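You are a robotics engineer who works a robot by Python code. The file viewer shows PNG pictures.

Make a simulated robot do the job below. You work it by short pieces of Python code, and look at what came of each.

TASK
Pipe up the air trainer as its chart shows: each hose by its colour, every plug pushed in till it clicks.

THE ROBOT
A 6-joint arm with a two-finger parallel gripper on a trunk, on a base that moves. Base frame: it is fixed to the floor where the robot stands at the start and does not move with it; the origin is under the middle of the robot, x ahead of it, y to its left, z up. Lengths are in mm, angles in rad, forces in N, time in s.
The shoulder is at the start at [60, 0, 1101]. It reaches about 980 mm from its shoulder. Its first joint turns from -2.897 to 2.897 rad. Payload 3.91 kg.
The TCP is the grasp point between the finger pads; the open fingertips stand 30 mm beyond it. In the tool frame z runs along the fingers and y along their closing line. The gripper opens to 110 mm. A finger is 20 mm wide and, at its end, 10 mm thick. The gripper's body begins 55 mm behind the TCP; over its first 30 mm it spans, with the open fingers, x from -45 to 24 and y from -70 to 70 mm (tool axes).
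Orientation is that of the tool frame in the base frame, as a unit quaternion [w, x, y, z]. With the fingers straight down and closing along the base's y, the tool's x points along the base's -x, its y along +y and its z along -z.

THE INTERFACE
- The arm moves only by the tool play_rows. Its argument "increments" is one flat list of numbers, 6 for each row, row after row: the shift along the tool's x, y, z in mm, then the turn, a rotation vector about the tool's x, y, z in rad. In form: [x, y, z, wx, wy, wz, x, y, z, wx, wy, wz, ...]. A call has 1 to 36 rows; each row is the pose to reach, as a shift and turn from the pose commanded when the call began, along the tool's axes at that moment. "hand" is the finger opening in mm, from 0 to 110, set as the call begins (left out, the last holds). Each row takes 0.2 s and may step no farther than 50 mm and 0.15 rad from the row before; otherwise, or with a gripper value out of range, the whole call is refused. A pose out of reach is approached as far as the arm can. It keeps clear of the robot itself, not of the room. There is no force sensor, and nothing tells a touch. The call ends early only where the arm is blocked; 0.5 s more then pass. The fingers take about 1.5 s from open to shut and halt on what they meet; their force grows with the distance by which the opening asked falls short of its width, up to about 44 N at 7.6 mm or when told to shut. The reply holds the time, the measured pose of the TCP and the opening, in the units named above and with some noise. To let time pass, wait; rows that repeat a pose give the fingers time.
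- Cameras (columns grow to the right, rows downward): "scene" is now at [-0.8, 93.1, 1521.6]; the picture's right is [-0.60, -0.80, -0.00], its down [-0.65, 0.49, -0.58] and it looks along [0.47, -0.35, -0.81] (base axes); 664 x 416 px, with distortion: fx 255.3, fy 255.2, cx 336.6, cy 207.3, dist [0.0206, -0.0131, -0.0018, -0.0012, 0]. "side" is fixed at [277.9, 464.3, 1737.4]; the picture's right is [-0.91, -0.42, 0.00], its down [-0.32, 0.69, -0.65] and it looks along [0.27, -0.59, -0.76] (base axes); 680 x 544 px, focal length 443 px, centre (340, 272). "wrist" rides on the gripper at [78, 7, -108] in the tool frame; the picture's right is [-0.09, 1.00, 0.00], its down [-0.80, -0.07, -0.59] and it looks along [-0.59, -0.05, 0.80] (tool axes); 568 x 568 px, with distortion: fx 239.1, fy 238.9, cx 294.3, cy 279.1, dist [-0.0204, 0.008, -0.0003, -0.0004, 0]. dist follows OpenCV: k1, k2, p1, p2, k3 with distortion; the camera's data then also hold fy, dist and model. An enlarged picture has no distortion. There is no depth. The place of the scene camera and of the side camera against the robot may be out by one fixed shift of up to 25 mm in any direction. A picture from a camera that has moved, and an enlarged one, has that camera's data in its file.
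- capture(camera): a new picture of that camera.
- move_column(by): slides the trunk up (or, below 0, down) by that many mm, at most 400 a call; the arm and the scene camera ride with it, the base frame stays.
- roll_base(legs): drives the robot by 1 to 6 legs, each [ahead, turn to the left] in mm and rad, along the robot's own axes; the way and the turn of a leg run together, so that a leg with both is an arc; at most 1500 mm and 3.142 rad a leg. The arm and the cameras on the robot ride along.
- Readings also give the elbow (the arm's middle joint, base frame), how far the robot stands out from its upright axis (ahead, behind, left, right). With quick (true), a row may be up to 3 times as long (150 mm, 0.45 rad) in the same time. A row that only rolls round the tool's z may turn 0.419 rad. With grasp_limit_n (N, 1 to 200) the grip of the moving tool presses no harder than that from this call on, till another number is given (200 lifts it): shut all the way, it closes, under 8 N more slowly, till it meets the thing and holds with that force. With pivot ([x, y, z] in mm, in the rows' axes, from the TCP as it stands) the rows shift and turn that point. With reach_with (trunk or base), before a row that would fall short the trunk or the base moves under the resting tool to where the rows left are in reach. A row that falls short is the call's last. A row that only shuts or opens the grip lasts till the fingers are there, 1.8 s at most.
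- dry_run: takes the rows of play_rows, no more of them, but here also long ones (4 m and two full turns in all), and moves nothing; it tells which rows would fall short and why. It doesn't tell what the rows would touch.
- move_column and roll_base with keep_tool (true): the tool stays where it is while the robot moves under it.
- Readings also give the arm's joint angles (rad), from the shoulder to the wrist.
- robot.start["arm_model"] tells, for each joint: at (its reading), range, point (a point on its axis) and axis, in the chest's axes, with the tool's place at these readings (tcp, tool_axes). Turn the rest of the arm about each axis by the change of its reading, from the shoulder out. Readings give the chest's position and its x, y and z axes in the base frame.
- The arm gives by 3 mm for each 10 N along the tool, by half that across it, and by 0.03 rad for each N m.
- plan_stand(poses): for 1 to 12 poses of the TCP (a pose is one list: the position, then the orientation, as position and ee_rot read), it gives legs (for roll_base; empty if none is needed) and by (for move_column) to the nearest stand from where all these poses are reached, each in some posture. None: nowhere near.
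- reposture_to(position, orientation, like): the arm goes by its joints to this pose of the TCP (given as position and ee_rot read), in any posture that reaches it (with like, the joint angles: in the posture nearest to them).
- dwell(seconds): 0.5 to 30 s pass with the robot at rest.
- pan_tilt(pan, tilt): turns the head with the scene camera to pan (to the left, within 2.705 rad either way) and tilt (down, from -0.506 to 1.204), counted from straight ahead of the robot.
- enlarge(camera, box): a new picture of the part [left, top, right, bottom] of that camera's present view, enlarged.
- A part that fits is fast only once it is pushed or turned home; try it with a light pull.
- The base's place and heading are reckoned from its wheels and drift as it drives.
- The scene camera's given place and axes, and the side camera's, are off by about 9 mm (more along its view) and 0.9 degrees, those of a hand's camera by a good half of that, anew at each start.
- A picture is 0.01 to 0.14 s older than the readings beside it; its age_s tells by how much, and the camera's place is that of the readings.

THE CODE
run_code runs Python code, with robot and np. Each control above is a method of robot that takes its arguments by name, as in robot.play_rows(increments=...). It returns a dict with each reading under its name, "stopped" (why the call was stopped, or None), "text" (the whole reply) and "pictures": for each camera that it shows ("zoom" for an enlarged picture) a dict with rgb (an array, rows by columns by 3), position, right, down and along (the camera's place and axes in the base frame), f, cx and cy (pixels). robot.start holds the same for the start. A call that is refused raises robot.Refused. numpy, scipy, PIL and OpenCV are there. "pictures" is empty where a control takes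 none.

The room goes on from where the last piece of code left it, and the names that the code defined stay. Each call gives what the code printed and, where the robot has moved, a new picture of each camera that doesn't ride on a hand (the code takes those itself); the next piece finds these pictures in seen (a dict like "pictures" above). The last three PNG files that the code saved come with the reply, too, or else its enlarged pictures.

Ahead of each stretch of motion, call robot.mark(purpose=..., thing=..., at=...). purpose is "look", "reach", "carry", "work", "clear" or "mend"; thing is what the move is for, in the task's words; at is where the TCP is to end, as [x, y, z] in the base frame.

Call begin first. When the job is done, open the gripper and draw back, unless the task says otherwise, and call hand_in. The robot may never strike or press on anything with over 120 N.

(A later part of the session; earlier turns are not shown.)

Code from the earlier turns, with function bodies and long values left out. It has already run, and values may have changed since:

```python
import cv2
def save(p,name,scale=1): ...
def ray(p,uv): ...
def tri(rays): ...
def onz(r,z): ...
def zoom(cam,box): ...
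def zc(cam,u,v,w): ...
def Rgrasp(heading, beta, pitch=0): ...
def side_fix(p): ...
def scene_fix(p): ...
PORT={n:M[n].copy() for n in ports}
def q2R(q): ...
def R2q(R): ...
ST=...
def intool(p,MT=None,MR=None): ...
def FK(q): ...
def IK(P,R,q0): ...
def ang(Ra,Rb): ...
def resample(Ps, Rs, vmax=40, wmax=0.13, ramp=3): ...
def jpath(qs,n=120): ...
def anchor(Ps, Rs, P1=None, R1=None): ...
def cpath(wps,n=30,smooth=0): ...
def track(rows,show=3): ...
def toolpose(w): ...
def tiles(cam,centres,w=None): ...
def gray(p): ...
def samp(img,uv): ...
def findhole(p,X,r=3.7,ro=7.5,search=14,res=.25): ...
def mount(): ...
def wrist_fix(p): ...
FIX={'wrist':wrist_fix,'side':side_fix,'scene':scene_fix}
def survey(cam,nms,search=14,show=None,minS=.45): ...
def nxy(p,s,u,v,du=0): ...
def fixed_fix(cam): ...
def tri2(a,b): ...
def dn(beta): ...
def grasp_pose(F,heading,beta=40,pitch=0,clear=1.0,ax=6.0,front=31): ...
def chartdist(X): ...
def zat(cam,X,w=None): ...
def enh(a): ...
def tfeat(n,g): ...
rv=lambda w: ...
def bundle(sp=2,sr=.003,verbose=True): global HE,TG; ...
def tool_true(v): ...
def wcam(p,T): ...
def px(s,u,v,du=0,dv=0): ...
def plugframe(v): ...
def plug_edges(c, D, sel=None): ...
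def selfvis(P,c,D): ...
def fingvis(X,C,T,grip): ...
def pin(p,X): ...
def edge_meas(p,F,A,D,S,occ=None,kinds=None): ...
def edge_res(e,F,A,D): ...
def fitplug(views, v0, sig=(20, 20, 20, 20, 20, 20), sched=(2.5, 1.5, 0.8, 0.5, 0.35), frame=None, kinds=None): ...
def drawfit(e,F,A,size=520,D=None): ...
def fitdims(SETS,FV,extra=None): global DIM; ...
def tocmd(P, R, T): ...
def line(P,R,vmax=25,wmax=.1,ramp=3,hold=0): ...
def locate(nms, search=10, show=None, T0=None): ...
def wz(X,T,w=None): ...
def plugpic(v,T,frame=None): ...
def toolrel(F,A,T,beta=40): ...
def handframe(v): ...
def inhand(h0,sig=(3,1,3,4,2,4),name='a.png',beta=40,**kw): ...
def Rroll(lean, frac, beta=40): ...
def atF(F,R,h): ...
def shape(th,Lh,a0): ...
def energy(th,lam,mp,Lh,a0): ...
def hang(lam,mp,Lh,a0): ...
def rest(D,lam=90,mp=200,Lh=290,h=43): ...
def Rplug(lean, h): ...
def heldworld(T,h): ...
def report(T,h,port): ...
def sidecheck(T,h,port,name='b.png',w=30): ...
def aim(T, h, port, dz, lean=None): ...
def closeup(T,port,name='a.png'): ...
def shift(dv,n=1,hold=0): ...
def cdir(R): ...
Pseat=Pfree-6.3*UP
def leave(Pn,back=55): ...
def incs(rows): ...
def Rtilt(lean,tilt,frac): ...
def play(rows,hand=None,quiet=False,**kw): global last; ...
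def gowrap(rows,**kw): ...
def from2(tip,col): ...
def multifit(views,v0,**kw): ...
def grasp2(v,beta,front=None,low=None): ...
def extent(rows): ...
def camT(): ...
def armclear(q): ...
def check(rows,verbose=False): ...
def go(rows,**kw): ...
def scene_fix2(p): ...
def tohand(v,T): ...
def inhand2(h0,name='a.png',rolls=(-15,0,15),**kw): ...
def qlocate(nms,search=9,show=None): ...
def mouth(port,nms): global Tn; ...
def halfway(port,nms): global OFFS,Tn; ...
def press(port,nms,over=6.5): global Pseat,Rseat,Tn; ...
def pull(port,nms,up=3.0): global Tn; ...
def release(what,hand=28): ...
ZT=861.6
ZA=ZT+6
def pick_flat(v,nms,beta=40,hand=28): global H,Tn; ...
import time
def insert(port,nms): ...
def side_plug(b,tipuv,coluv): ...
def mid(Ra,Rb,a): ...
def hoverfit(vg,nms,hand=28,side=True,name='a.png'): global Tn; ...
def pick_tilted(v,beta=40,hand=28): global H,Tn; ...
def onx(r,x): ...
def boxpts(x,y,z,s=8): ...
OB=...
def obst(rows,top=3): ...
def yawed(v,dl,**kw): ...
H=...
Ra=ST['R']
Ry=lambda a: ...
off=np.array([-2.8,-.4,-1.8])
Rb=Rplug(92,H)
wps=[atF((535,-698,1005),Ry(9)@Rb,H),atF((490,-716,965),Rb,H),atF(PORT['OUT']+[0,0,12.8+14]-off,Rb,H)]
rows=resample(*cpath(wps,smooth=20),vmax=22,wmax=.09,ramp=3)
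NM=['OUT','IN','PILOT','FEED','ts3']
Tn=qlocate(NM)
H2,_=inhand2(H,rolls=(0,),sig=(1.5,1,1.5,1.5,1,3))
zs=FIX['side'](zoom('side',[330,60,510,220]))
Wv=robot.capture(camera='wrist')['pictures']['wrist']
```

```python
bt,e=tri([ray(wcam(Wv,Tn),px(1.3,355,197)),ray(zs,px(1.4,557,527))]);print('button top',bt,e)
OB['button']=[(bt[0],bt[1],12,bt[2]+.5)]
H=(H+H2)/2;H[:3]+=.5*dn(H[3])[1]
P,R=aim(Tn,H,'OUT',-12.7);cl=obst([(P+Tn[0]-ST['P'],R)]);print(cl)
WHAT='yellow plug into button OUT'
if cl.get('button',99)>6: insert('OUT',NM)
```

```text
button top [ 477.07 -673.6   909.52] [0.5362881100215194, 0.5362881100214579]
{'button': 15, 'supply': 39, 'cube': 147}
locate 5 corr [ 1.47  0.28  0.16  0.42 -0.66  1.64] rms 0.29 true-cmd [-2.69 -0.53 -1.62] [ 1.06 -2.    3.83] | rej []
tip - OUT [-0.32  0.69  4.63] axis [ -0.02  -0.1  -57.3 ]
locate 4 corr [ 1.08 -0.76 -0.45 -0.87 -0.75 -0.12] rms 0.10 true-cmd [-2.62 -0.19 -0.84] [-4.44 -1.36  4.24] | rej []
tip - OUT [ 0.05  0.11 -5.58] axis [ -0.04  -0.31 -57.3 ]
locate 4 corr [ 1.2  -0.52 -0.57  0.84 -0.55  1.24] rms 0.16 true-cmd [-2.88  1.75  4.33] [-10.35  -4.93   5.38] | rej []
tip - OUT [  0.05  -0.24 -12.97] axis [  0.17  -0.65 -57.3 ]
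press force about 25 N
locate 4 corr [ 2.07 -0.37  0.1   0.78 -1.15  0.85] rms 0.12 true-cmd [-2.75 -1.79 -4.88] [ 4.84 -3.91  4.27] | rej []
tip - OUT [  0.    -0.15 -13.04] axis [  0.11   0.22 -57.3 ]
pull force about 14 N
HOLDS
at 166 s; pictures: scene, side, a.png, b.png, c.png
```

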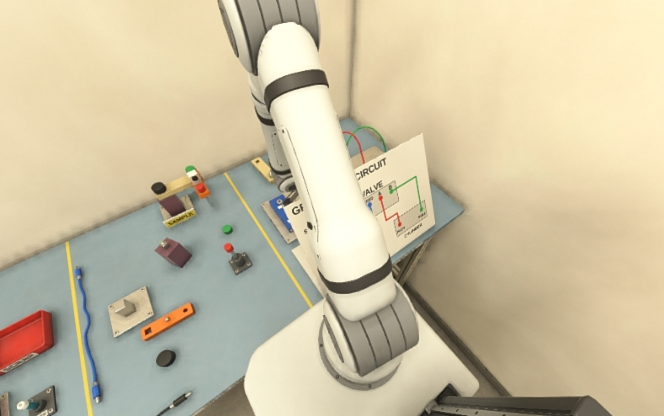

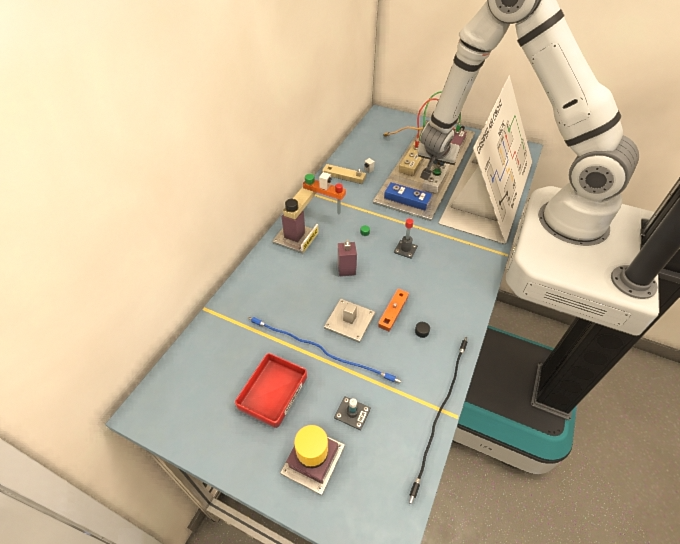

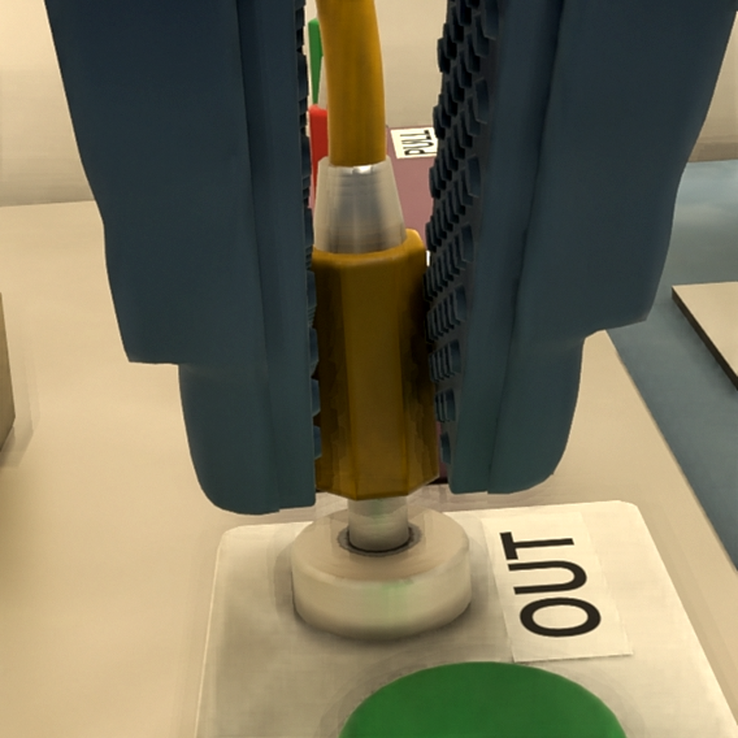

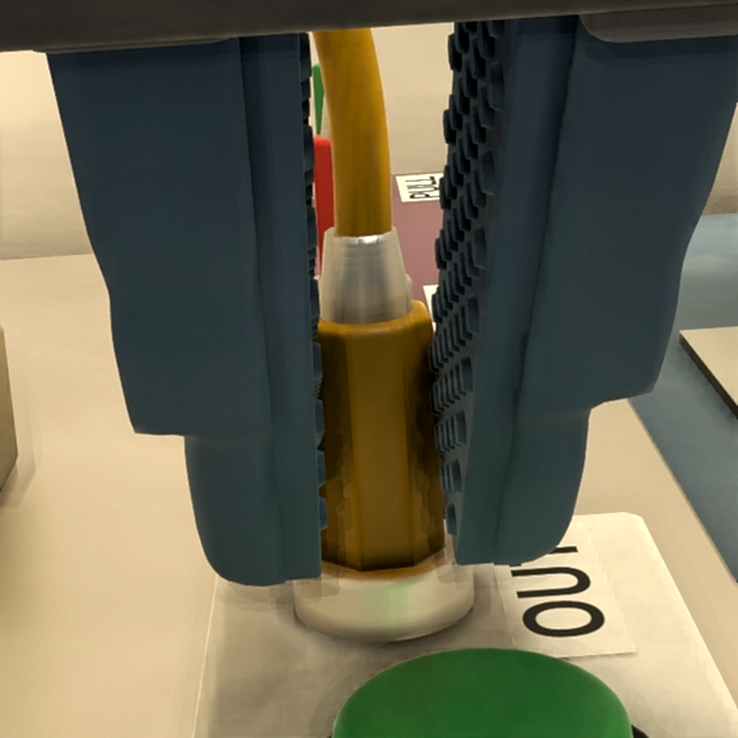

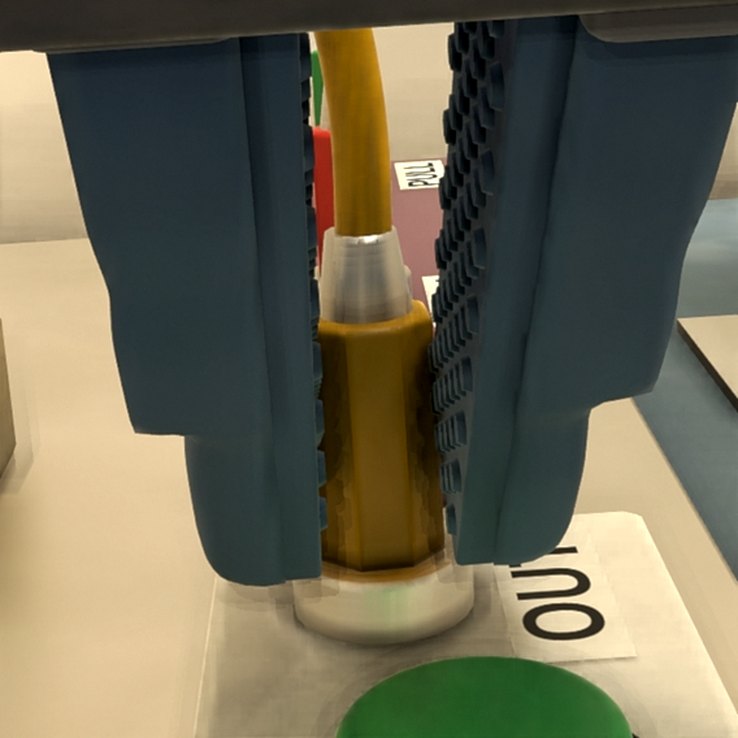

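```python
b=FIX['side'](zc('side',388,134,25));X=onz(ray(b,(340,272)),875);print(X)
c=FIX['scene'](zat('scene',X,40));Wv=wcam(robot.capture(camera='wrist')['pictures']['wrist'],Tn);a=wz(X,Tn)
save(np.hstack([b['rgb'],cv2.resize(a['rgb'],(544,544))]),'a.png',1);save(zc('side',420,130,90),'b.png',1.3)
```

```text
[ 704.46 -855.34  875.  ]
at 166 s; pictures: a.png, b.png
```

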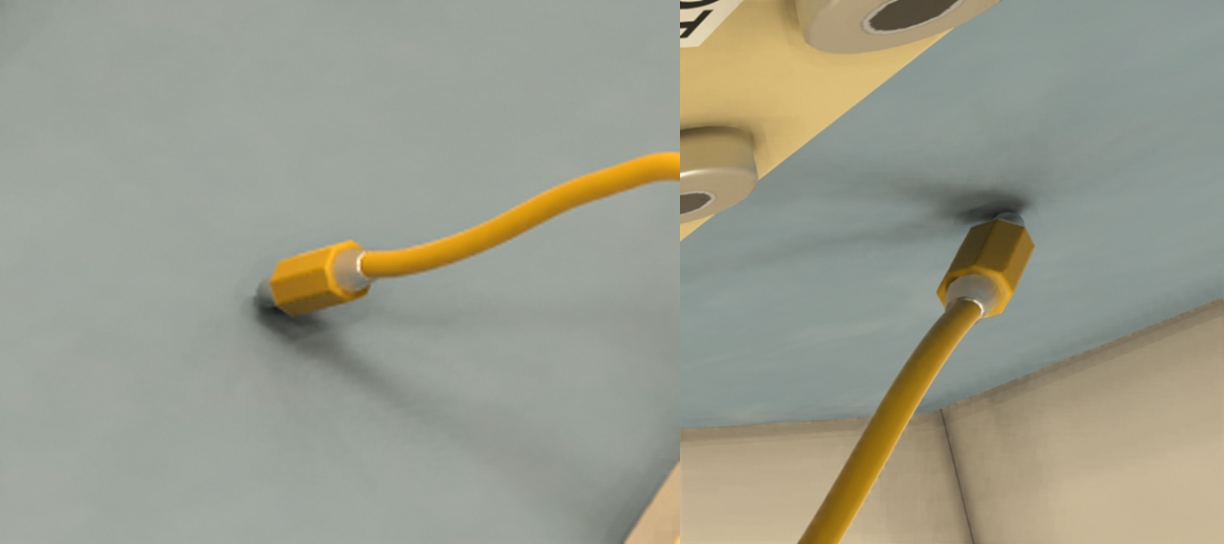

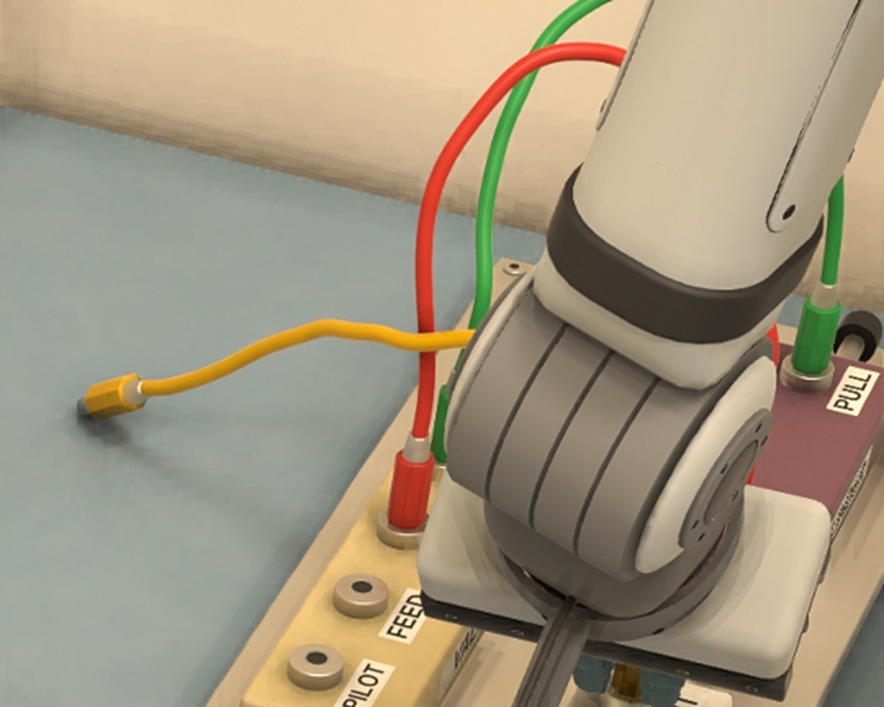

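```python
k=568/544
t1,e1=tri([ray(b,(266,296)),ray(a,((1010-680)*k,220*k))]);t2,e2=tri([ray(b,(368,264)),ray(a,((965-680)*k,312*k))]);print(t1,e1,t2,e2)
vg,sd,E,m=multifit([(a,None),(b,None)],from2(t1,t2),sched=(2,1.2,.8,.5,.35));print(vg,m);save(np.hstack([drawfit(e,*plugframe(vg),400) for e in E]),'a.png')
def grasp3(v,beta,rho=0,front=None,dep=9,hand=28):
    d,n=dn(beta);A=plugframe(v)[1];R=rv(A[:,0]*np.radians(rho))@Rgrasp(v[3],beta,v[4])
    front=max(d@[10,0,30]+1.5,31.3) if front is None else front
    P=v[:3]-R@(front*d+(n@[-10,0,30]-dep)*n)
    c=min((P+R@[x,y,30])[2] for x in(-10,10) for y in(-hand/2-9,hand/2+9))-ZT
    return P,R,c
for rho in(0,-10,-18,10,18,25):
    P,R,c=grasp3(vg,40,rho);q,e=IK(P,R,[.55,1.1,0,1.2,0,.7,2.7]);print(rho,'clear %.1f'%c,q,round(e,1),np.round(armclear(q)))
```

```text
[ 721.97 -857.86  862.87] [0.08416105961702003, 0.08416105961687842] [ 693.01 -839.41  889.02] [0.16901642748036722, 0.1690164274806722]
length 43.2
[ 713.6  -852.86  870.57  -32.47   36.54    0.92] 0.670737096157169
0 clear 10.5 [0.56 1.03 0.   1.32 0.14 0.55 3.  ] 17.3 [166. 173. 194.]
-10 clear 7.4 [ 0.53  1.03  0.    1.3  -0.01  0.57  3.  ] 25.9 [164. 177. 200.]
-18 clear 5.2 [ 0.51  1.04  0.    1.28 -0.14  0.59  3.  ] 32.4 [161. 180. 204.]
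10 clear 7.4 [0.58 1.03 0.   1.33 0.29 0.55 3.  ] 8.6 [168. 168. 188.]
18 clear 5.2 [0.6  1.03 0.   1.32 0.41 0.56 3.  ] 1.7 [168. 163. 183.]
25 clear 3.4 [0.63 1.04 0.   1.33 0.55 0.57 2.95] 0.0 [169. 156. 176.]
at 166 s; pictures: a.png
```

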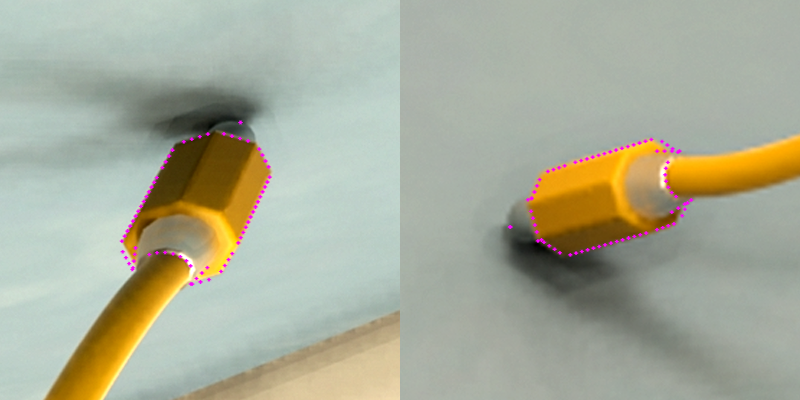

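```python
def grasp4(v,beta,dl=0,rho=0,**kw):
    c0=v[:3]-14*plugframe(v)[1][:,0];w=np.array(v,float);w[3]+=dl;w[:3]=c0+14*plugframe(w)[1][:,0];return grasp3(w,beta,rho,**kw)
for dl,rho in((12,0),(16,0),(20,0),(16,8),(20,8),(16,-8)):
    P,R,c=grasp4(vg,40,dl,rho);q,e=IK(P,R,[.55,1.1,0,1.2,0,.7,2.7]);print(dl,rho,'clear %.1f'%c,q,round(e,1),'misalign %.1f'%np.degrees(np.arcsin(R[:,1]@plugframe(vg)[1][:,0])))
```

```text
12 0 clear 10.5 [0.55 1.04 0.   1.3  0.08 0.58 2.9 ] 0.0 misalign 9.6
16 0 clear 10.5 [0.55 1.04 0.   1.29 0.11 0.59 2.8 ] 0.0 misalign 12.8
20 0 clear 10.5 [0.56 1.04 0.   1.29 0.14 0.6  2.71] 0.0 misalign 15.9
16 8 clear 8.0 [0.58 1.05 0.   1.27 0.26 0.63 2.75] 0.0 misalign 12.8
20 8 clear 8.0 [0.59 1.06 0.   1.26 0.28 0.66 2.67] 0.0 misalign 16.0
16 -8 clear 8.0 [ 0.52  1.03  0.    1.32 -0.07  0.54  2.87] 0.0 misalign 12.5
at 166 s; pictures: none, as the robot has not moved
```

```python
Pg,Rg,c=grasp4(vg,40,15);Pp=Pg-Rg[:,2]*20+[0,0,28]-off
P0=ST['P'];ST['P']=Pseat
wps=[(Pseat-Rseat[:,2]*55+[0,6,0],Rseat),(np.array([585,-660,1040.]),mid(Rseat,Rg,.35)),(np.array([685,-790,1030.]),mid(Rseat,Rg,.88)),(Pp,Rg)]
rows=resample(*cpath(wps,smooth=14),vmax=32,wmax=.12,ramp=3);ok=check(rows);print(obst(rows));ST['P']=P0
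if ok:
    release('yellow plug in button OUT')
    robot.mark(purpose='reach',thing='second yellow plug',at=[float(x) for x in Pg])
    r=gowrap(rows);v=hoverfit(vg,[]);save(zoom('side',[330,40,510,200]),'b.png',1.4)
```

```text
rows 21 ik err 0.0 max dq 0.14 joint margin 0.16 arm-chart 95 xmax 772 ymin -906 zmin 916 chart 66 q end [0.55 0.95 1.32 0.09 0.65 2.84]
{'button': 15, 'supply': 48, 'cube': 114}
t 171.7 cmd [ 699.4  -844.06  952.87] meas-cmd [-3.7  -1.24 -1.67] rot mrad [-4.65 -1.75 -0.96] grip 27.9 q [0.55 0.95 1.33 0.09 0.63 2.84]
[ 713.53 -853.35  869.71  -33.79   35.23    0.37] [0.05 0.03 0.4  0.08 0.29 0.72] 0.30 tip z 0.7
at 172 s; pictures: scene, side, a.png, b.png
```

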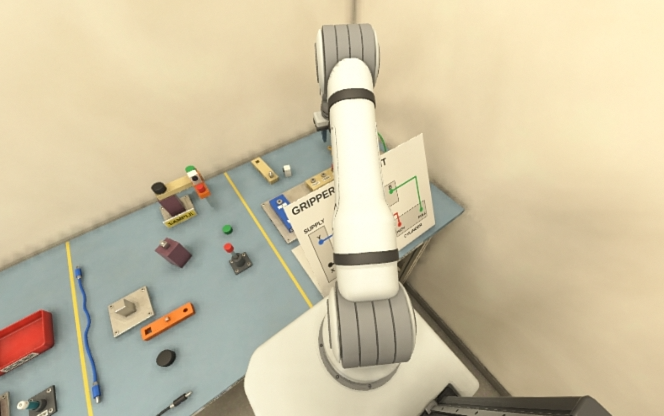

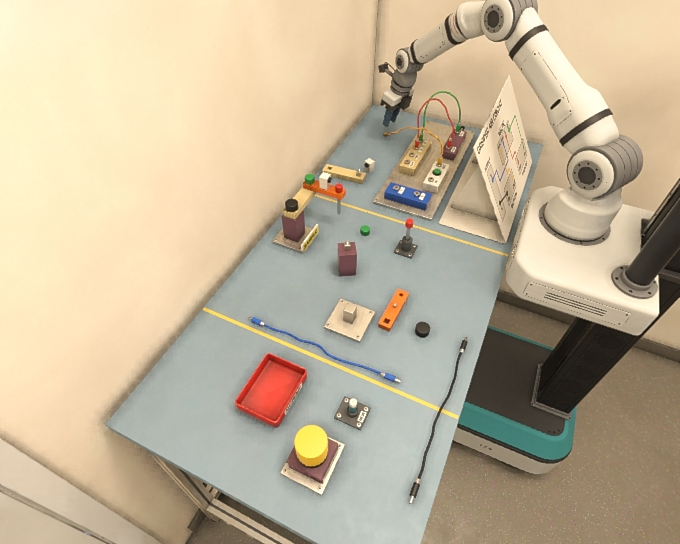

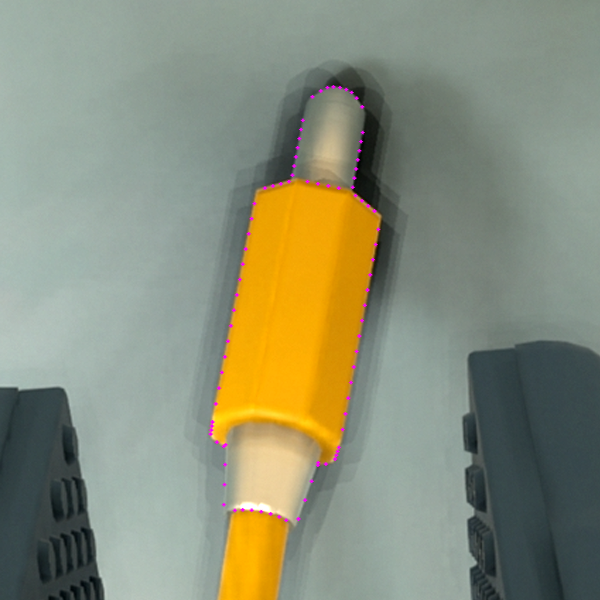

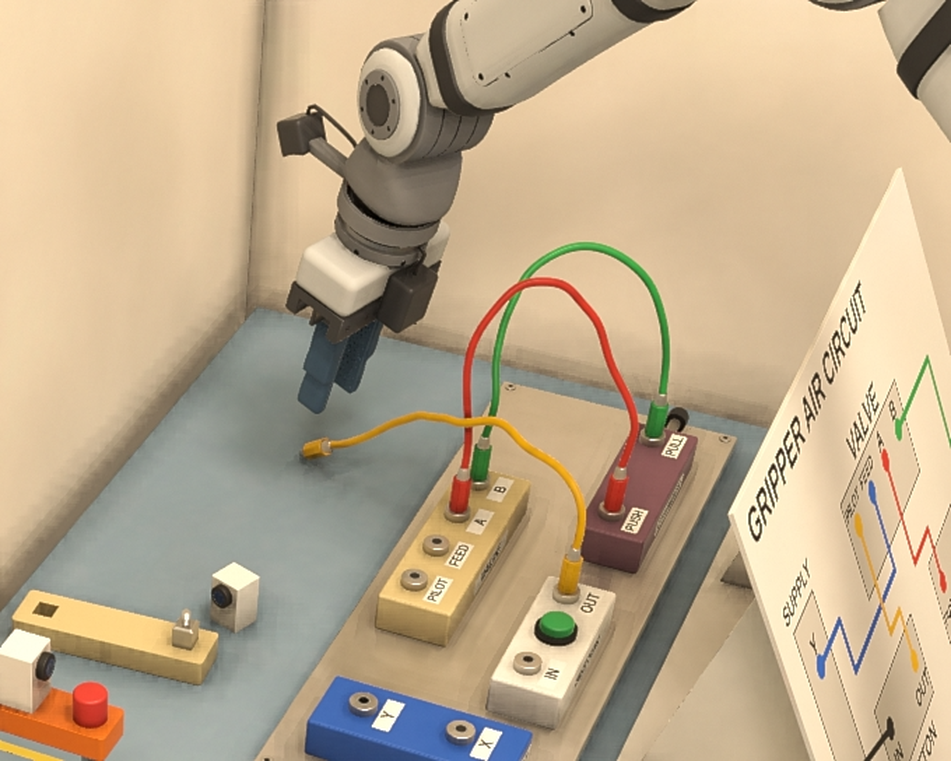

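```python
def pick_tilted2(v,beta=40,dl=0,rho=0,hand=28):
    global Tn,H
    Pg,Rg,c=grasp4(v,beta,dl,rho);print('clearance %.1f'%c)
    if c<1.5 or go(line(*tocmd(Pg,Rg,Tn),vmax=14)) is None: return
    Tn=camT();views=[(plugpic(v,Tn),(Tn,hand))]
    v2,sd,E,m=fitplug(views,v,sig=(5,5,5,5,8,8),sched=(4,2.5,1.5,.8,.5,.35));print(v2,'%.2f'%m);save(drawfit(E[0],*plugframe(v2),500),'b.png')
    h0=tohand(v2,Tn);d,n=dn(h0[3]);fr=h0[:3]@d-d@[10,0,30];dep=n@[-10,0,30]-h0[:3]@n;side=h0[1]-14*np.sin(np.radians(h0[4]))
    print('in hand',h0,'front beyond lead %.1f, axis above corner %.1f side %.1f'%(fr,dep,side))
    if m>.7 or not(0<fr<5 and 5<dep<13 and abs(side)<3): print('CHECK');return v2
    play([(ST['P']+ST['R'][:,1]*side,ST['R'])]*2,hand=0);h0[1]=0;h0[4]=0
    H,_=inhand2(h0,rolls=(h0[5],0),sig=(2,1,2,2,3,8));return v2
v2=pick_tilted2(v,40,15)
```

```text
clearance 9.3
rows 6 ik err 0.0 max dq 0.02 joint margin 0.16 arm-chart 164 xmax 775 ymin -908 zmin 873 chart 246 q end [0.55 1.04 1.29 0.11 0.56 2.85]
t 173.4 cmd [ 704.82 -845.93  904.76] meas-cmd [-3.02  0.23 -2.06] rot mrad [-2.78  1.01  1.54] grip 27.9 q [0.55 1.04 1.3  0.1  0.56 2.85]
[ 713.64 -852.96  869.77  -33.78   35.94    0.25] 0.30
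in hand [ 5.72  3.91 35.13 38.63 12.21  9.34] front beyond lead 1.3, axis above corner 9.1 side 0.9
t 174.3 cmd [ 704.52 -846.82  904.76] meas-cmd [-2.62 -0.68 -1.56] rot mrad [3.35 0.   0.34] grip 10.9 q [0.55 1.04 1.3  0.12 0.56 2.83]
   [ 8.18 -0.04 35.67 41.87 -0.04 10.82] 0.23
   [ 8.21 -0.03 35.62 41.79 -0.05  8.06] 0.23
in tool: front 32.03 side -0.03 low 17.62 | beta 41.79 yaw -0.05
at 174 s; pictures: scene, side, b.png, a.png
```

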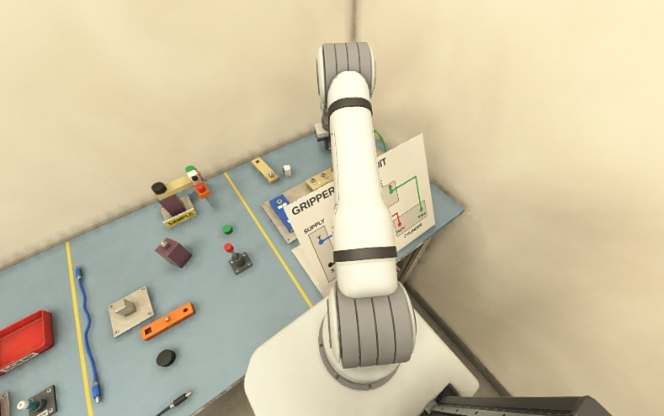

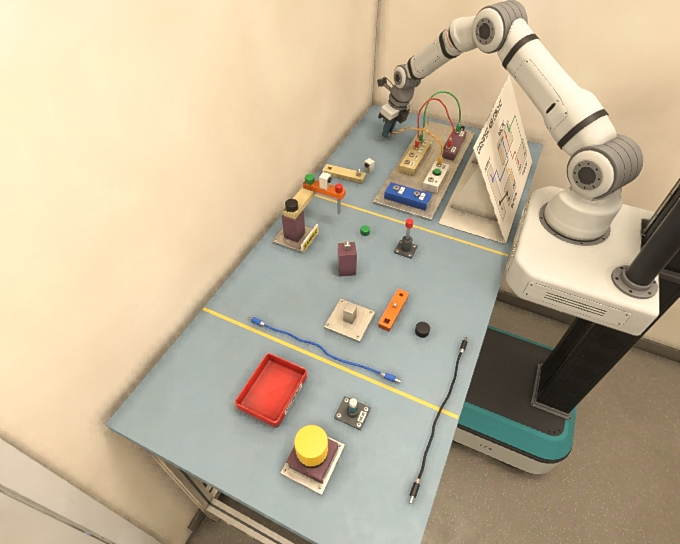

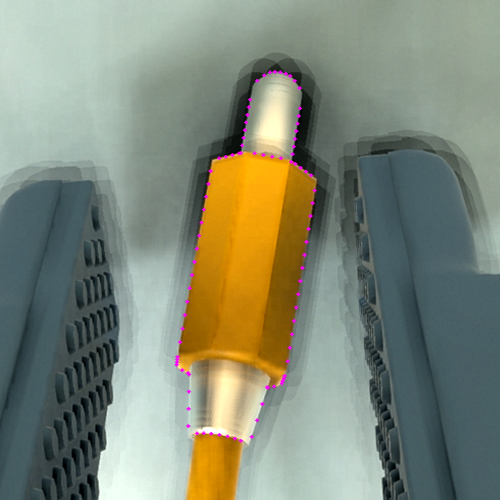

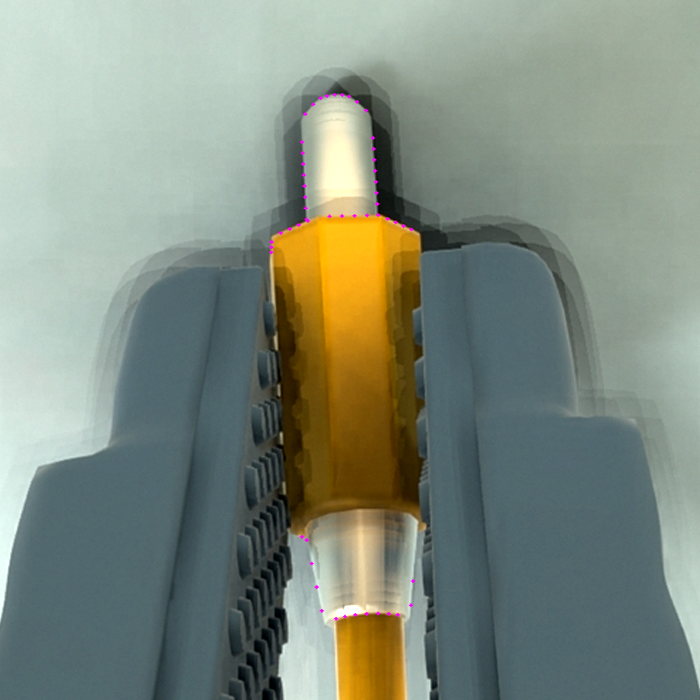

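```python
Ra=ST['R'];Rb=Rplug(52,H)
wps=[(ST['P']+[-8,12,50],mid(Ra,Rb,.1)),atF((675,-760,968),mid(Ra,Rb,.55),H),atF((598,-696,964),mid(Ra,Rb,.97),H),atF(PORT['PILOT']+[0,0,12.8+14]-off,Rb,H)]
rows=resample(*cpath(wps,smooth=16),vmax=26,wmax=.11,ramp=3);print(obst(rows),obst([(rows[-1][0]+off-[0,0,27],Rb)]))
robot.mark(purpose='carry',thing='yellow plug to valve PILOT',at=[float(x) for x in rows[-1][0]])
r=go(rows);time.sleep(.3)
NM=['PILOT','FEED','IN','ts3'];Tn=qlocate(NM)
H2,_=inhand2(H,rolls=(10,),sig=(1.5,1,1.5,1.5,1,3));report(Tn,H,'PILOT');report(Tn,H2,'PILOT')
sidecheck(Tn,H2,'PILOT')
Wv=robot.capture(camera='wrist')['pictures']['wrist'];save(Wv,'c.png',1.3)
```

```text
{'tanbar': 65, 'button': 74, 'cube': 81} {'tanbar': 36, 'cube': 58, 'button': 61}
rows 17 ik err 0.0 max dq 0.07 joint margin 0.16 arm-chart 168 xmax 798 ymin -907 zmin 881 chart 211 q end [ 0.14  0.88  1.6  -0.67  1.18  2.53]
t 178.1 cmd [ 592.23 -675.3   965.58] meas-cmd [-3.13 -0.1  -2.28] rot mrad [ 1.03 -1.39 -3.71] grip 10.9 q [ 0.14  0.88  1.61 -0.67  1.17  2.54]
locate 4 corr [ 0.36 -0.15  0.27  0.22 -0.09 -2.27] rms 0.11 true-cmd [-2.76 -0.14 -1.85] [ 0.73 -0.57 -5.3 ] | rej []
   [ 7.98 -0.06 36.08 42.67 -0.01  9.32] 0.27
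in tool: front 31.93 side -0.06 low 18.59 | beta 42.67 yaw -0.01
tip - PILOT [-0.01  0.35 13.92] axis [  0.03   0.04 -57.3 ]
tip - PILOT [-0.2   0.14 13.73] axis [  0.6    0.71 -57.29]
at 178 s; pictures: scene, side, a.png, b.png, c.png
```

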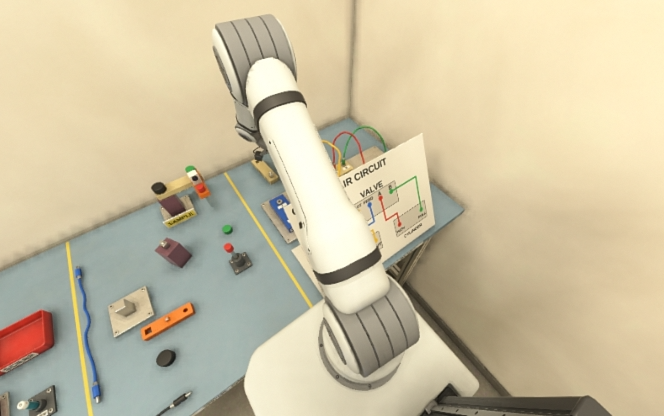

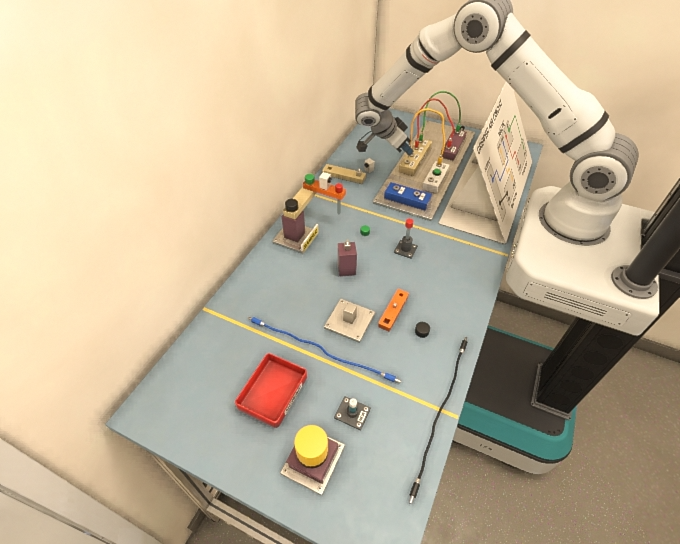

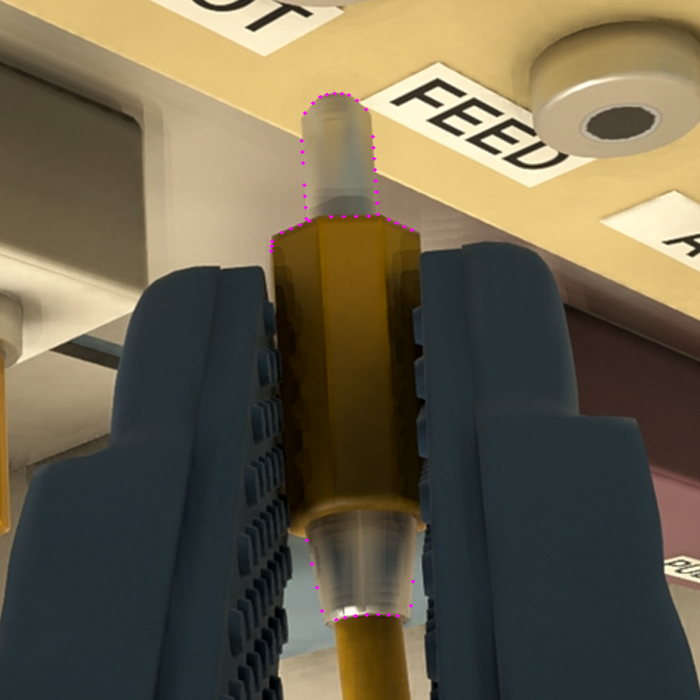

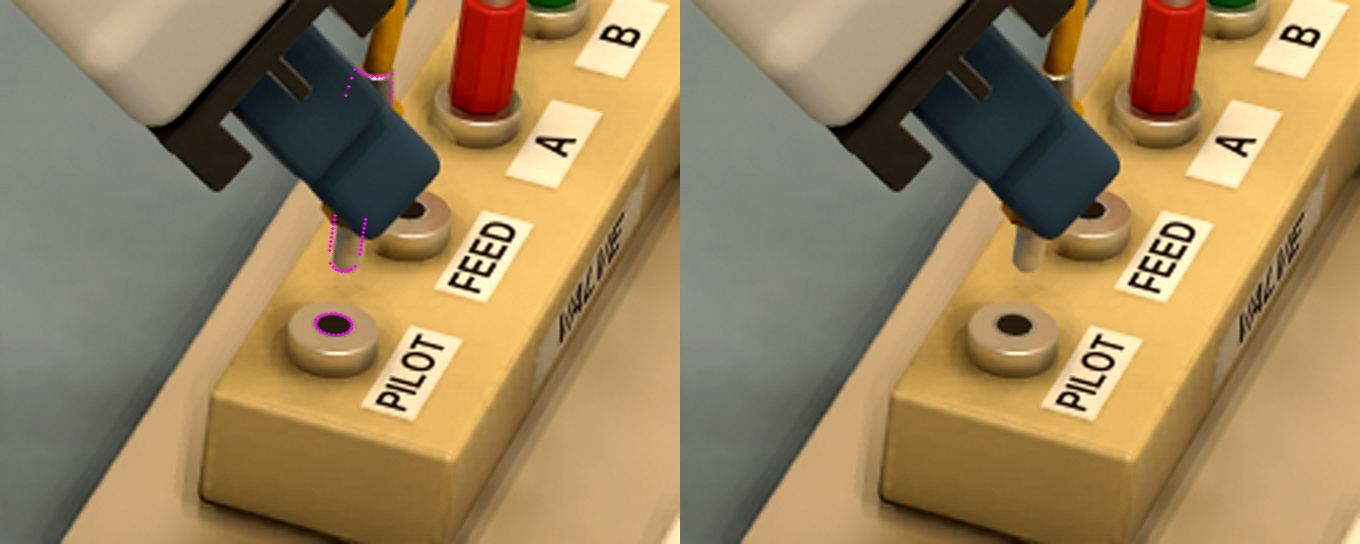

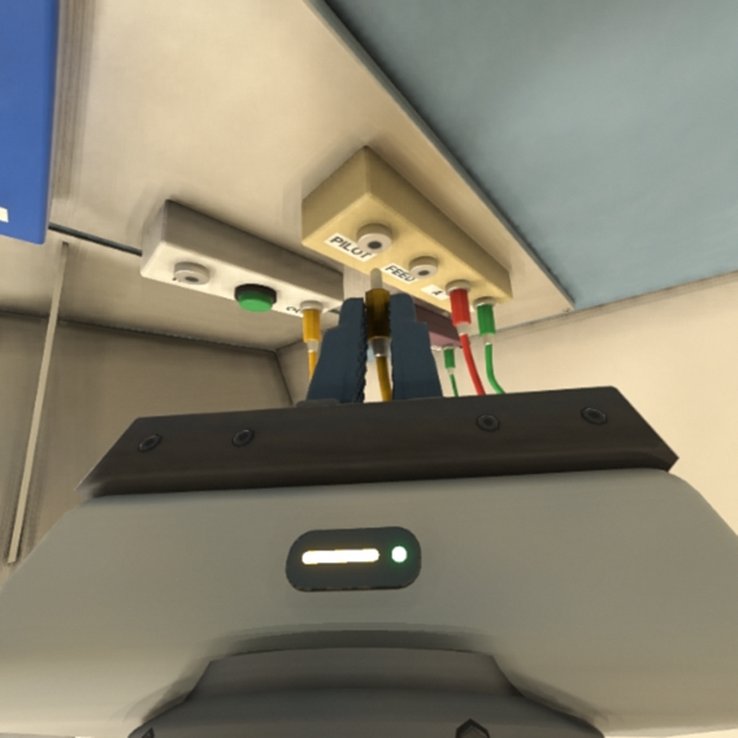

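```python
H=(H+H2)/2;H[:3]+=.65*dn(H[3])[1]
WHAT='yellow plug into valve PILOT';insert('PILOT',NM)
b=FIX['side'](zat('side',[243,-135,868],30));c=FIX['scene'](zat('scene',[243,-135,868],40))
```

```text
locate 4 corr [ 1.37 -0.07 -0.33 -1.94  0.72 -0.53] rms 0.07 true-cmd [-2.74 -0.14 -1.23] [-0.75  1.22 -4.13] | rej []
tip - PILOT [-0.04 -0.07  4.66] axis [ -0.1   -0.08 -57.3 ]
locate 3 corr [ 1.17 -0.76 -0.88 -1.15  1.3   0.03] rms 0.09 true-cmd [-2.5   0.04 -0.61] [-2.12  3.37 -3.54] | rej []
tip - PILOT [ 0.15  0.11 -5.83] axis [ -0.12  -0.08 -57.3 ]
locate 2 corr [ 0.74 -0.92 -0.2  -1.48 -0.04 -1.52] rms 0.05 true-cmd [-0.75  2.41  5.36] [-5.45  4.34 -4.58] | rej ['IN']
tip - PILOT [  0.56   0.69 -12.5 ] axis [ -0.18  -0.27 -57.3 ]
press force about 28 N
locate 3 corr [-0.33 -0.12 -0.33 -1.39  1.71  1.13] rms 0.11 true-cmd [-3.1  -0.84 -4.23] [ 1.21  2.43 -4.05] | rej []
tip - PILOT [  0.17   0.15 -12.71] axis [ -0.07   0.11 -57.3 ]
pull force about 13 N
HOLDS
at 183 s; pictures: scene, side, a.png, b.png, c.png
```

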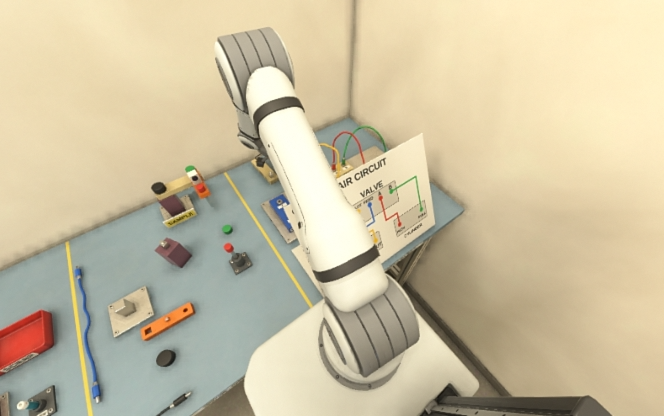

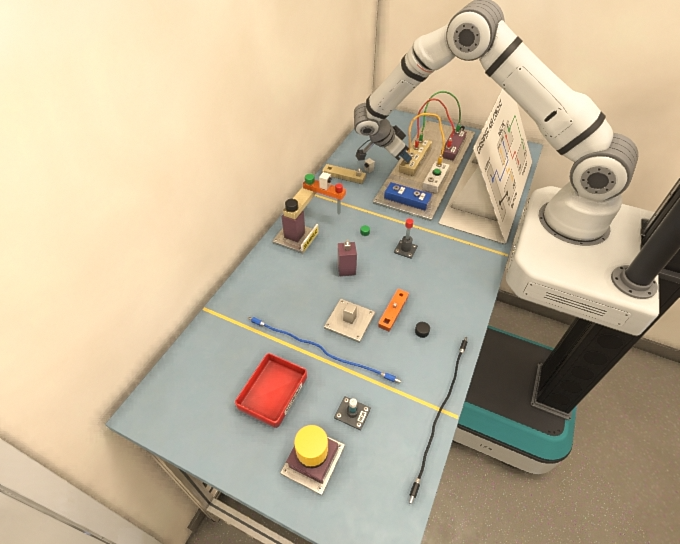

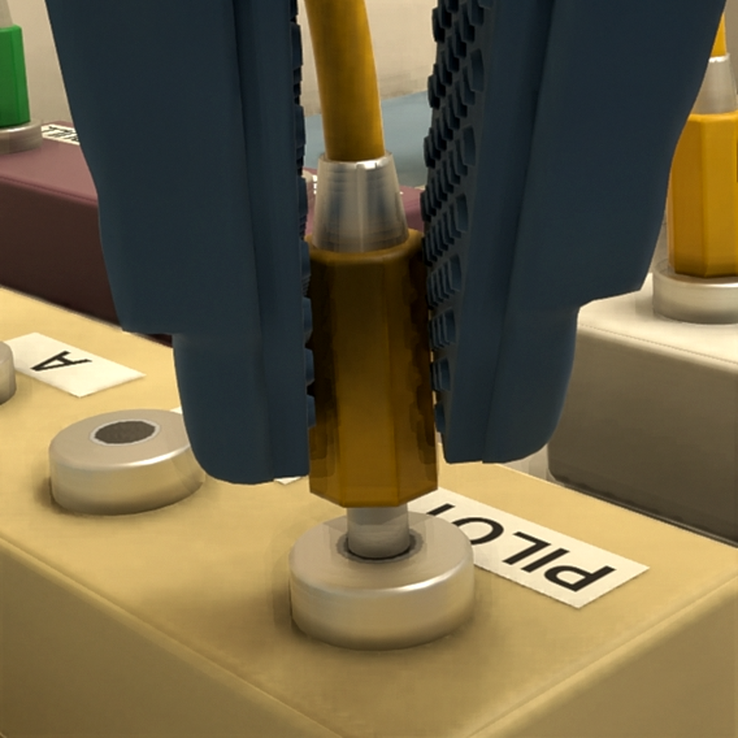

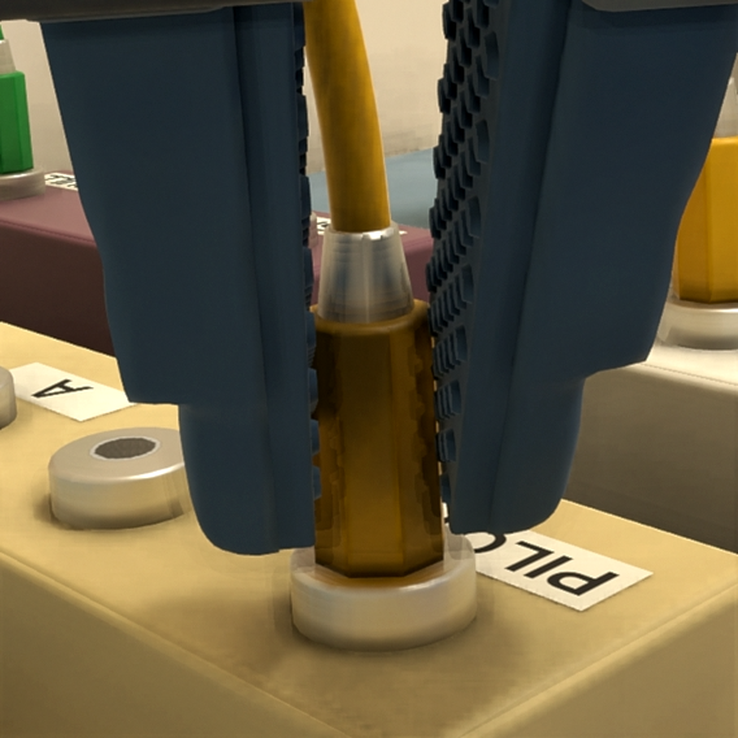

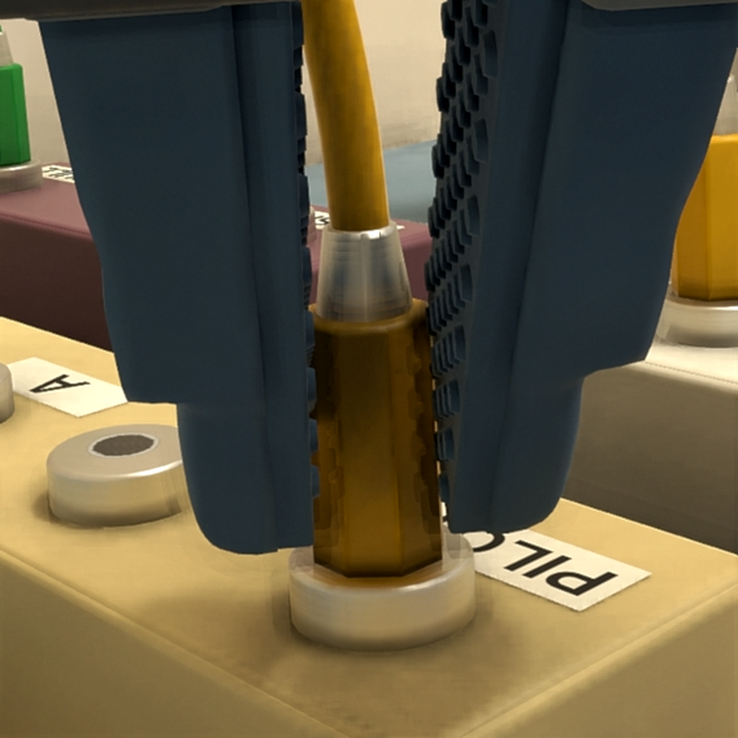

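```python
vk,sd,E,m=fitplug([(b,None),(c,None)],[242.5,-144,ZA,-93,0,0],sig=(5,5,1,5,.5,3),sched=(4,2.5,1.5,.8,.5,.35));print(vk,m);save(np.hstack([drawfit(e,*plugframe(vk),400) for e in E]),'b.png')
Pg,Rg=grasp_pose(vk[:3],vk[3]);Pp=Pg+[0,6,45]-off;Lk=vk[3]+180
P0=ST['P'];ST['P']=Pseat
wps=[(Pseat-Rseat[:,2]*55+[0,3,4],Rseat),(np.array([585,-560,1065.]),Rtilt(58,40,.85)),(np.array([420,-310,1085.]),Rtilt(75,43,.4)),(Pp+[25,-15,60],Rtilt(Lk-1,49,.04)),(Pp,Rg)]
rows=resample(*cpath(wps,smooth=14),vmax=42,wmax=.14,ramp=3);ok=check(rows);print(obst(rows));ST['P']=P0
if ok and m<.8 and min(obst(rows).values())>20:
    release('yellow plug in valve PILOT')
    robot.mark(purpose='reach',thing='black hose plug',at=[float(x) for x in Pg])
    r=gowrap(rows)
    Tn=qlocate(['j1','j2','pl1','pl2'])
    zq=plugpic(vk,Tn);v,sd,E,m=fitplug([(zq,(Tn,28))],vk,sig=(5,5,1,5,.5,3),sched=(4,2.5,1.5,.8,.5,.35));print(v,sd,m);save(drawfit(E[0],*plugframe(v),500),'a.png')
```

```text
[ 240.24 -144.32  868.2   -91.69    0.31   16.39] 1.1311334048800152
rows 30 ik err 0.0 max dq 0.12 joint margin 0.45 arm-chart 177 xmax 730 ymin -704 zmin 910 chart 122 q end [-1.28  0.93  1.68 -0.19  1.39 -0.13]
{'tanbar': 47, 'sample': 60, 'cube': 66}
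at 183 s; pictures: b.png
```

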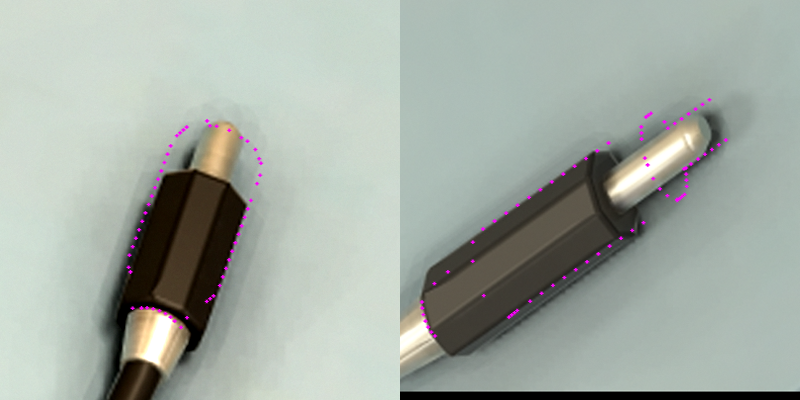

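```python
vk,sd,E,m=fitplug([(b,None),(c,None)],[240.5,-136,ZA,-92,0,0],sig=(5,5,1,5,.5,3),sched=(3,2,1.5,.8,.5,.35));print(vk,m);save(np.hstack([drawfit(e,*plugframe(vk),400) for e in E]),'b.png')
Pg,Rg=grasp_pose(vk[:3],vk[3]);Pp=Pg+[0,6,45]-off;Lk=vk[3]+180
P0=ST['P'];ST['P']=Pseat
wps=[(Pseat-Rseat[:,2]*55+[0,3,4],Rseat),(np.array([585,-560,1065.]),Rtilt(58,40,.85)),(np.array([420,-310,1085.]),Rtilt(75,43,.4)),(Pp+[25,-15,60],Rtilt(Lk-1,49,.04)),(Pp,Rg)]
rows=resample(*cpath(wps,smooth=14),vmax=42,wmax=.14,ramp=3);ok=check(rows);print(obst(rows));ST['P']=P0
if ok and m<.8 and min(obst(rows).values())>20:
    release('yellow plug in valve PILOT')
    robot.mark(purpose='reach',thing='black hose plug',at=[float(x) for x in Pg])
    r=gowrap(rows)
    Tn=qlocate(['j1','j2','pl1','pl2'])
    zq=plugpic(vk,Tn);v,sd,E,m=fitplug([(zq,(Tn,28))],vk,sig=(5,5,1,5,.5,3),sched=(4,2.5,1.5,.8,.5,.35));print(v,sd,m);save(drawfit(E[0],*plugframe(v),500),'a.png')
```

```text
[ 240.4  -136.7   867.09  -90.23   -0.46   -0.08] 0.8380368751361696
rows 30 ik err 0.0 max dq 0.12 joint margin 0.45 arm-chart 177 xmax 730 ymin -704 zmin 909 chart 122 q end [-1.29  0.94  1.65 -0.21  1.41 -0.14]
{'tanbar': 47, 'sample': 60, 'cube': 66}
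at 183 s; pictures: b.png
```

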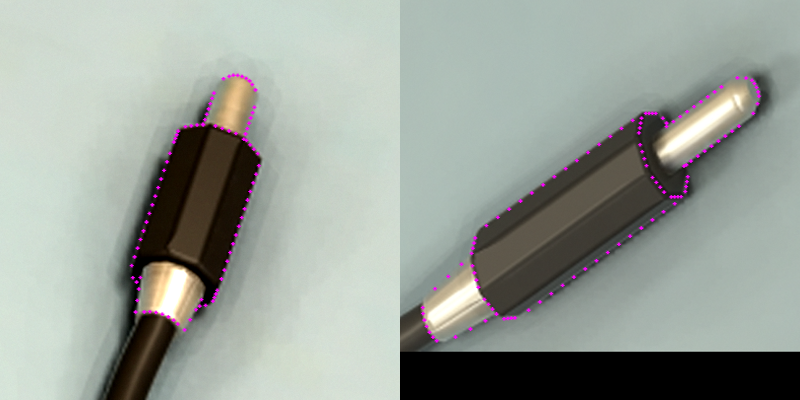

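```python
release('yellow plug in valve PILOT')
robot.mark(purpose='reach',thing='black hose plug',at=[float(x) for x in Pg])
r=gowrap(rows)
Tn=qlocate(['j1','j2','pl1','pl2'])
zq=plugpic(vk,Tn);v,sd,E,m=fitplug([(zq,(Tn,28))],vk,sig=(5,5,1,5,.5,3),sched=(4,2.5,1.5,.8,.5,.35));print(v,sd,m);save(drawfit(E[0],*plugframe(v),500),'a.png')
```

```text
t 190.1 cmd [243.33 -99.3  935.84] meas-cmd [-3.43 -1.9  -4.04] rot mrad [-3.41 -1.79  0.15] grip 28.2 q [-1.3   0.95  1.66 -0.2   1.4  -0.13]
locate 4 corr [ 0.29 -1.04  0.   -0.26  1.85  1.33] rms 0.15 true-cmd [-3.19 -0.36 -2.71] [-1.66 -1.43 -0.17] | rej []
[ 240.49 -136.69  867.62  -90.42   -0.48   -0.16] [0.02 0.12 0.29 0.06 0.3  0.67] 0.2689468245011316
at 190 s; pictures: scene, side, a.png
```

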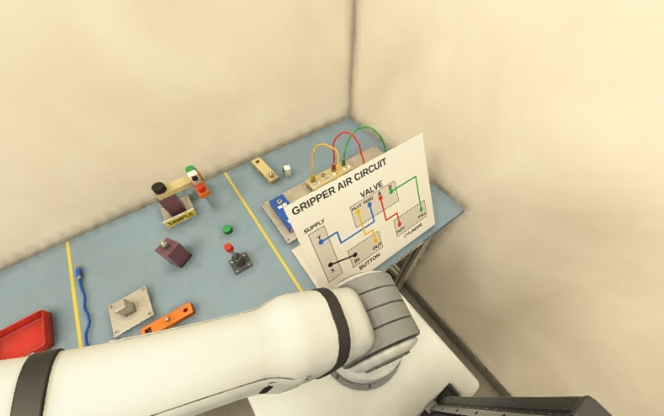

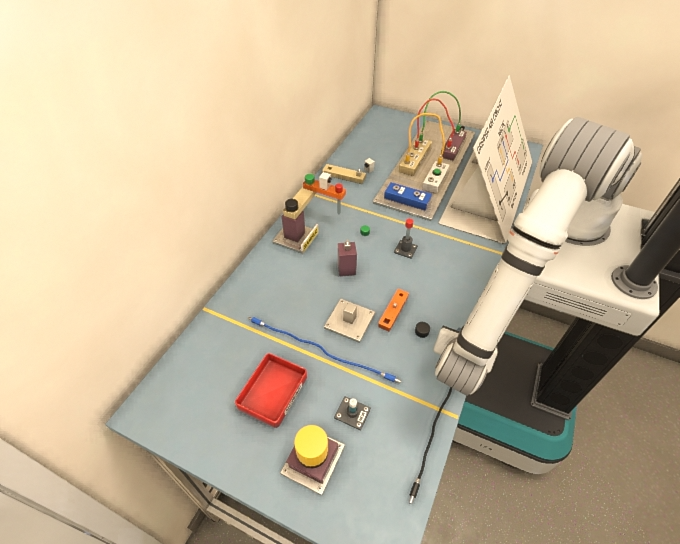

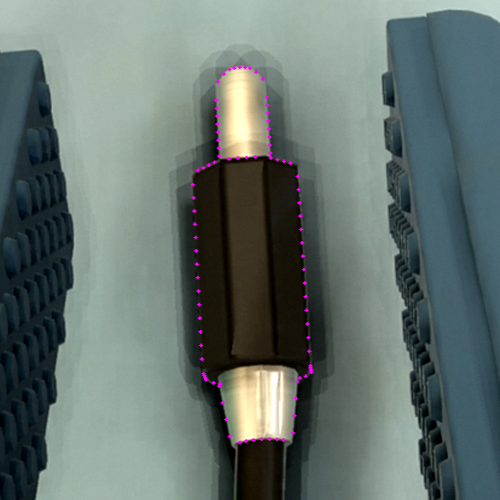

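```python
pick_flat(v,['j1','j2','pl1','pl2'])
```

```text
rows 5 ik err 0.0 max dq 0.02 joint margin 0.61 arm-chart 279 xmax 307 ymin -135 zmin 866 chart 369 q end [-1.29  1.02  1.64 -0.21  1.34 -0.13]
t 191.5 cmd [ 243.92 -105.33  893.18] meas-cmd [-2.92 -1.37 -3.48] rot mrad [-5.68 -3.8   2.1 ] grip 28.2 q [-1.29  1.03  1.64 -0.21  1.33 -0.12]
locate 2 corr [-1.18 -1.59  1.16 -1.17  0.02 -1.79] rms 0.09 true-cmd [-2.62 -0.43 -1.91] [-3.93 -3.63  1.97] | rej []
[ 240.43 -136.69  867.35  -90.39   -0.57    0.05] 0.3592978663563883
in tool: front 30.89 side 0.76 low 23.99 | beta 40.44 yaw 0.09
last step [-0.65  0.76 -1.98]
t 192.2 cmd [ 243.27 -104.56  891.2 ] meas-cmd [-2.87 -1.04 -2.4 ] rot mrad [-2.87  1.58  3.31] grip 10.7 q [-1.29  1.03  1.64 -0.21  1.33 -0.13]
   [ 3.61  0.05 38.18 40.45  0.14 -0.94] 0.21
in tool: front 31.40 side 0.05 low 22.02 | beta 40.45 yaw 0.14
at 192 s; pictures: scene, side, b.png, a.png
```

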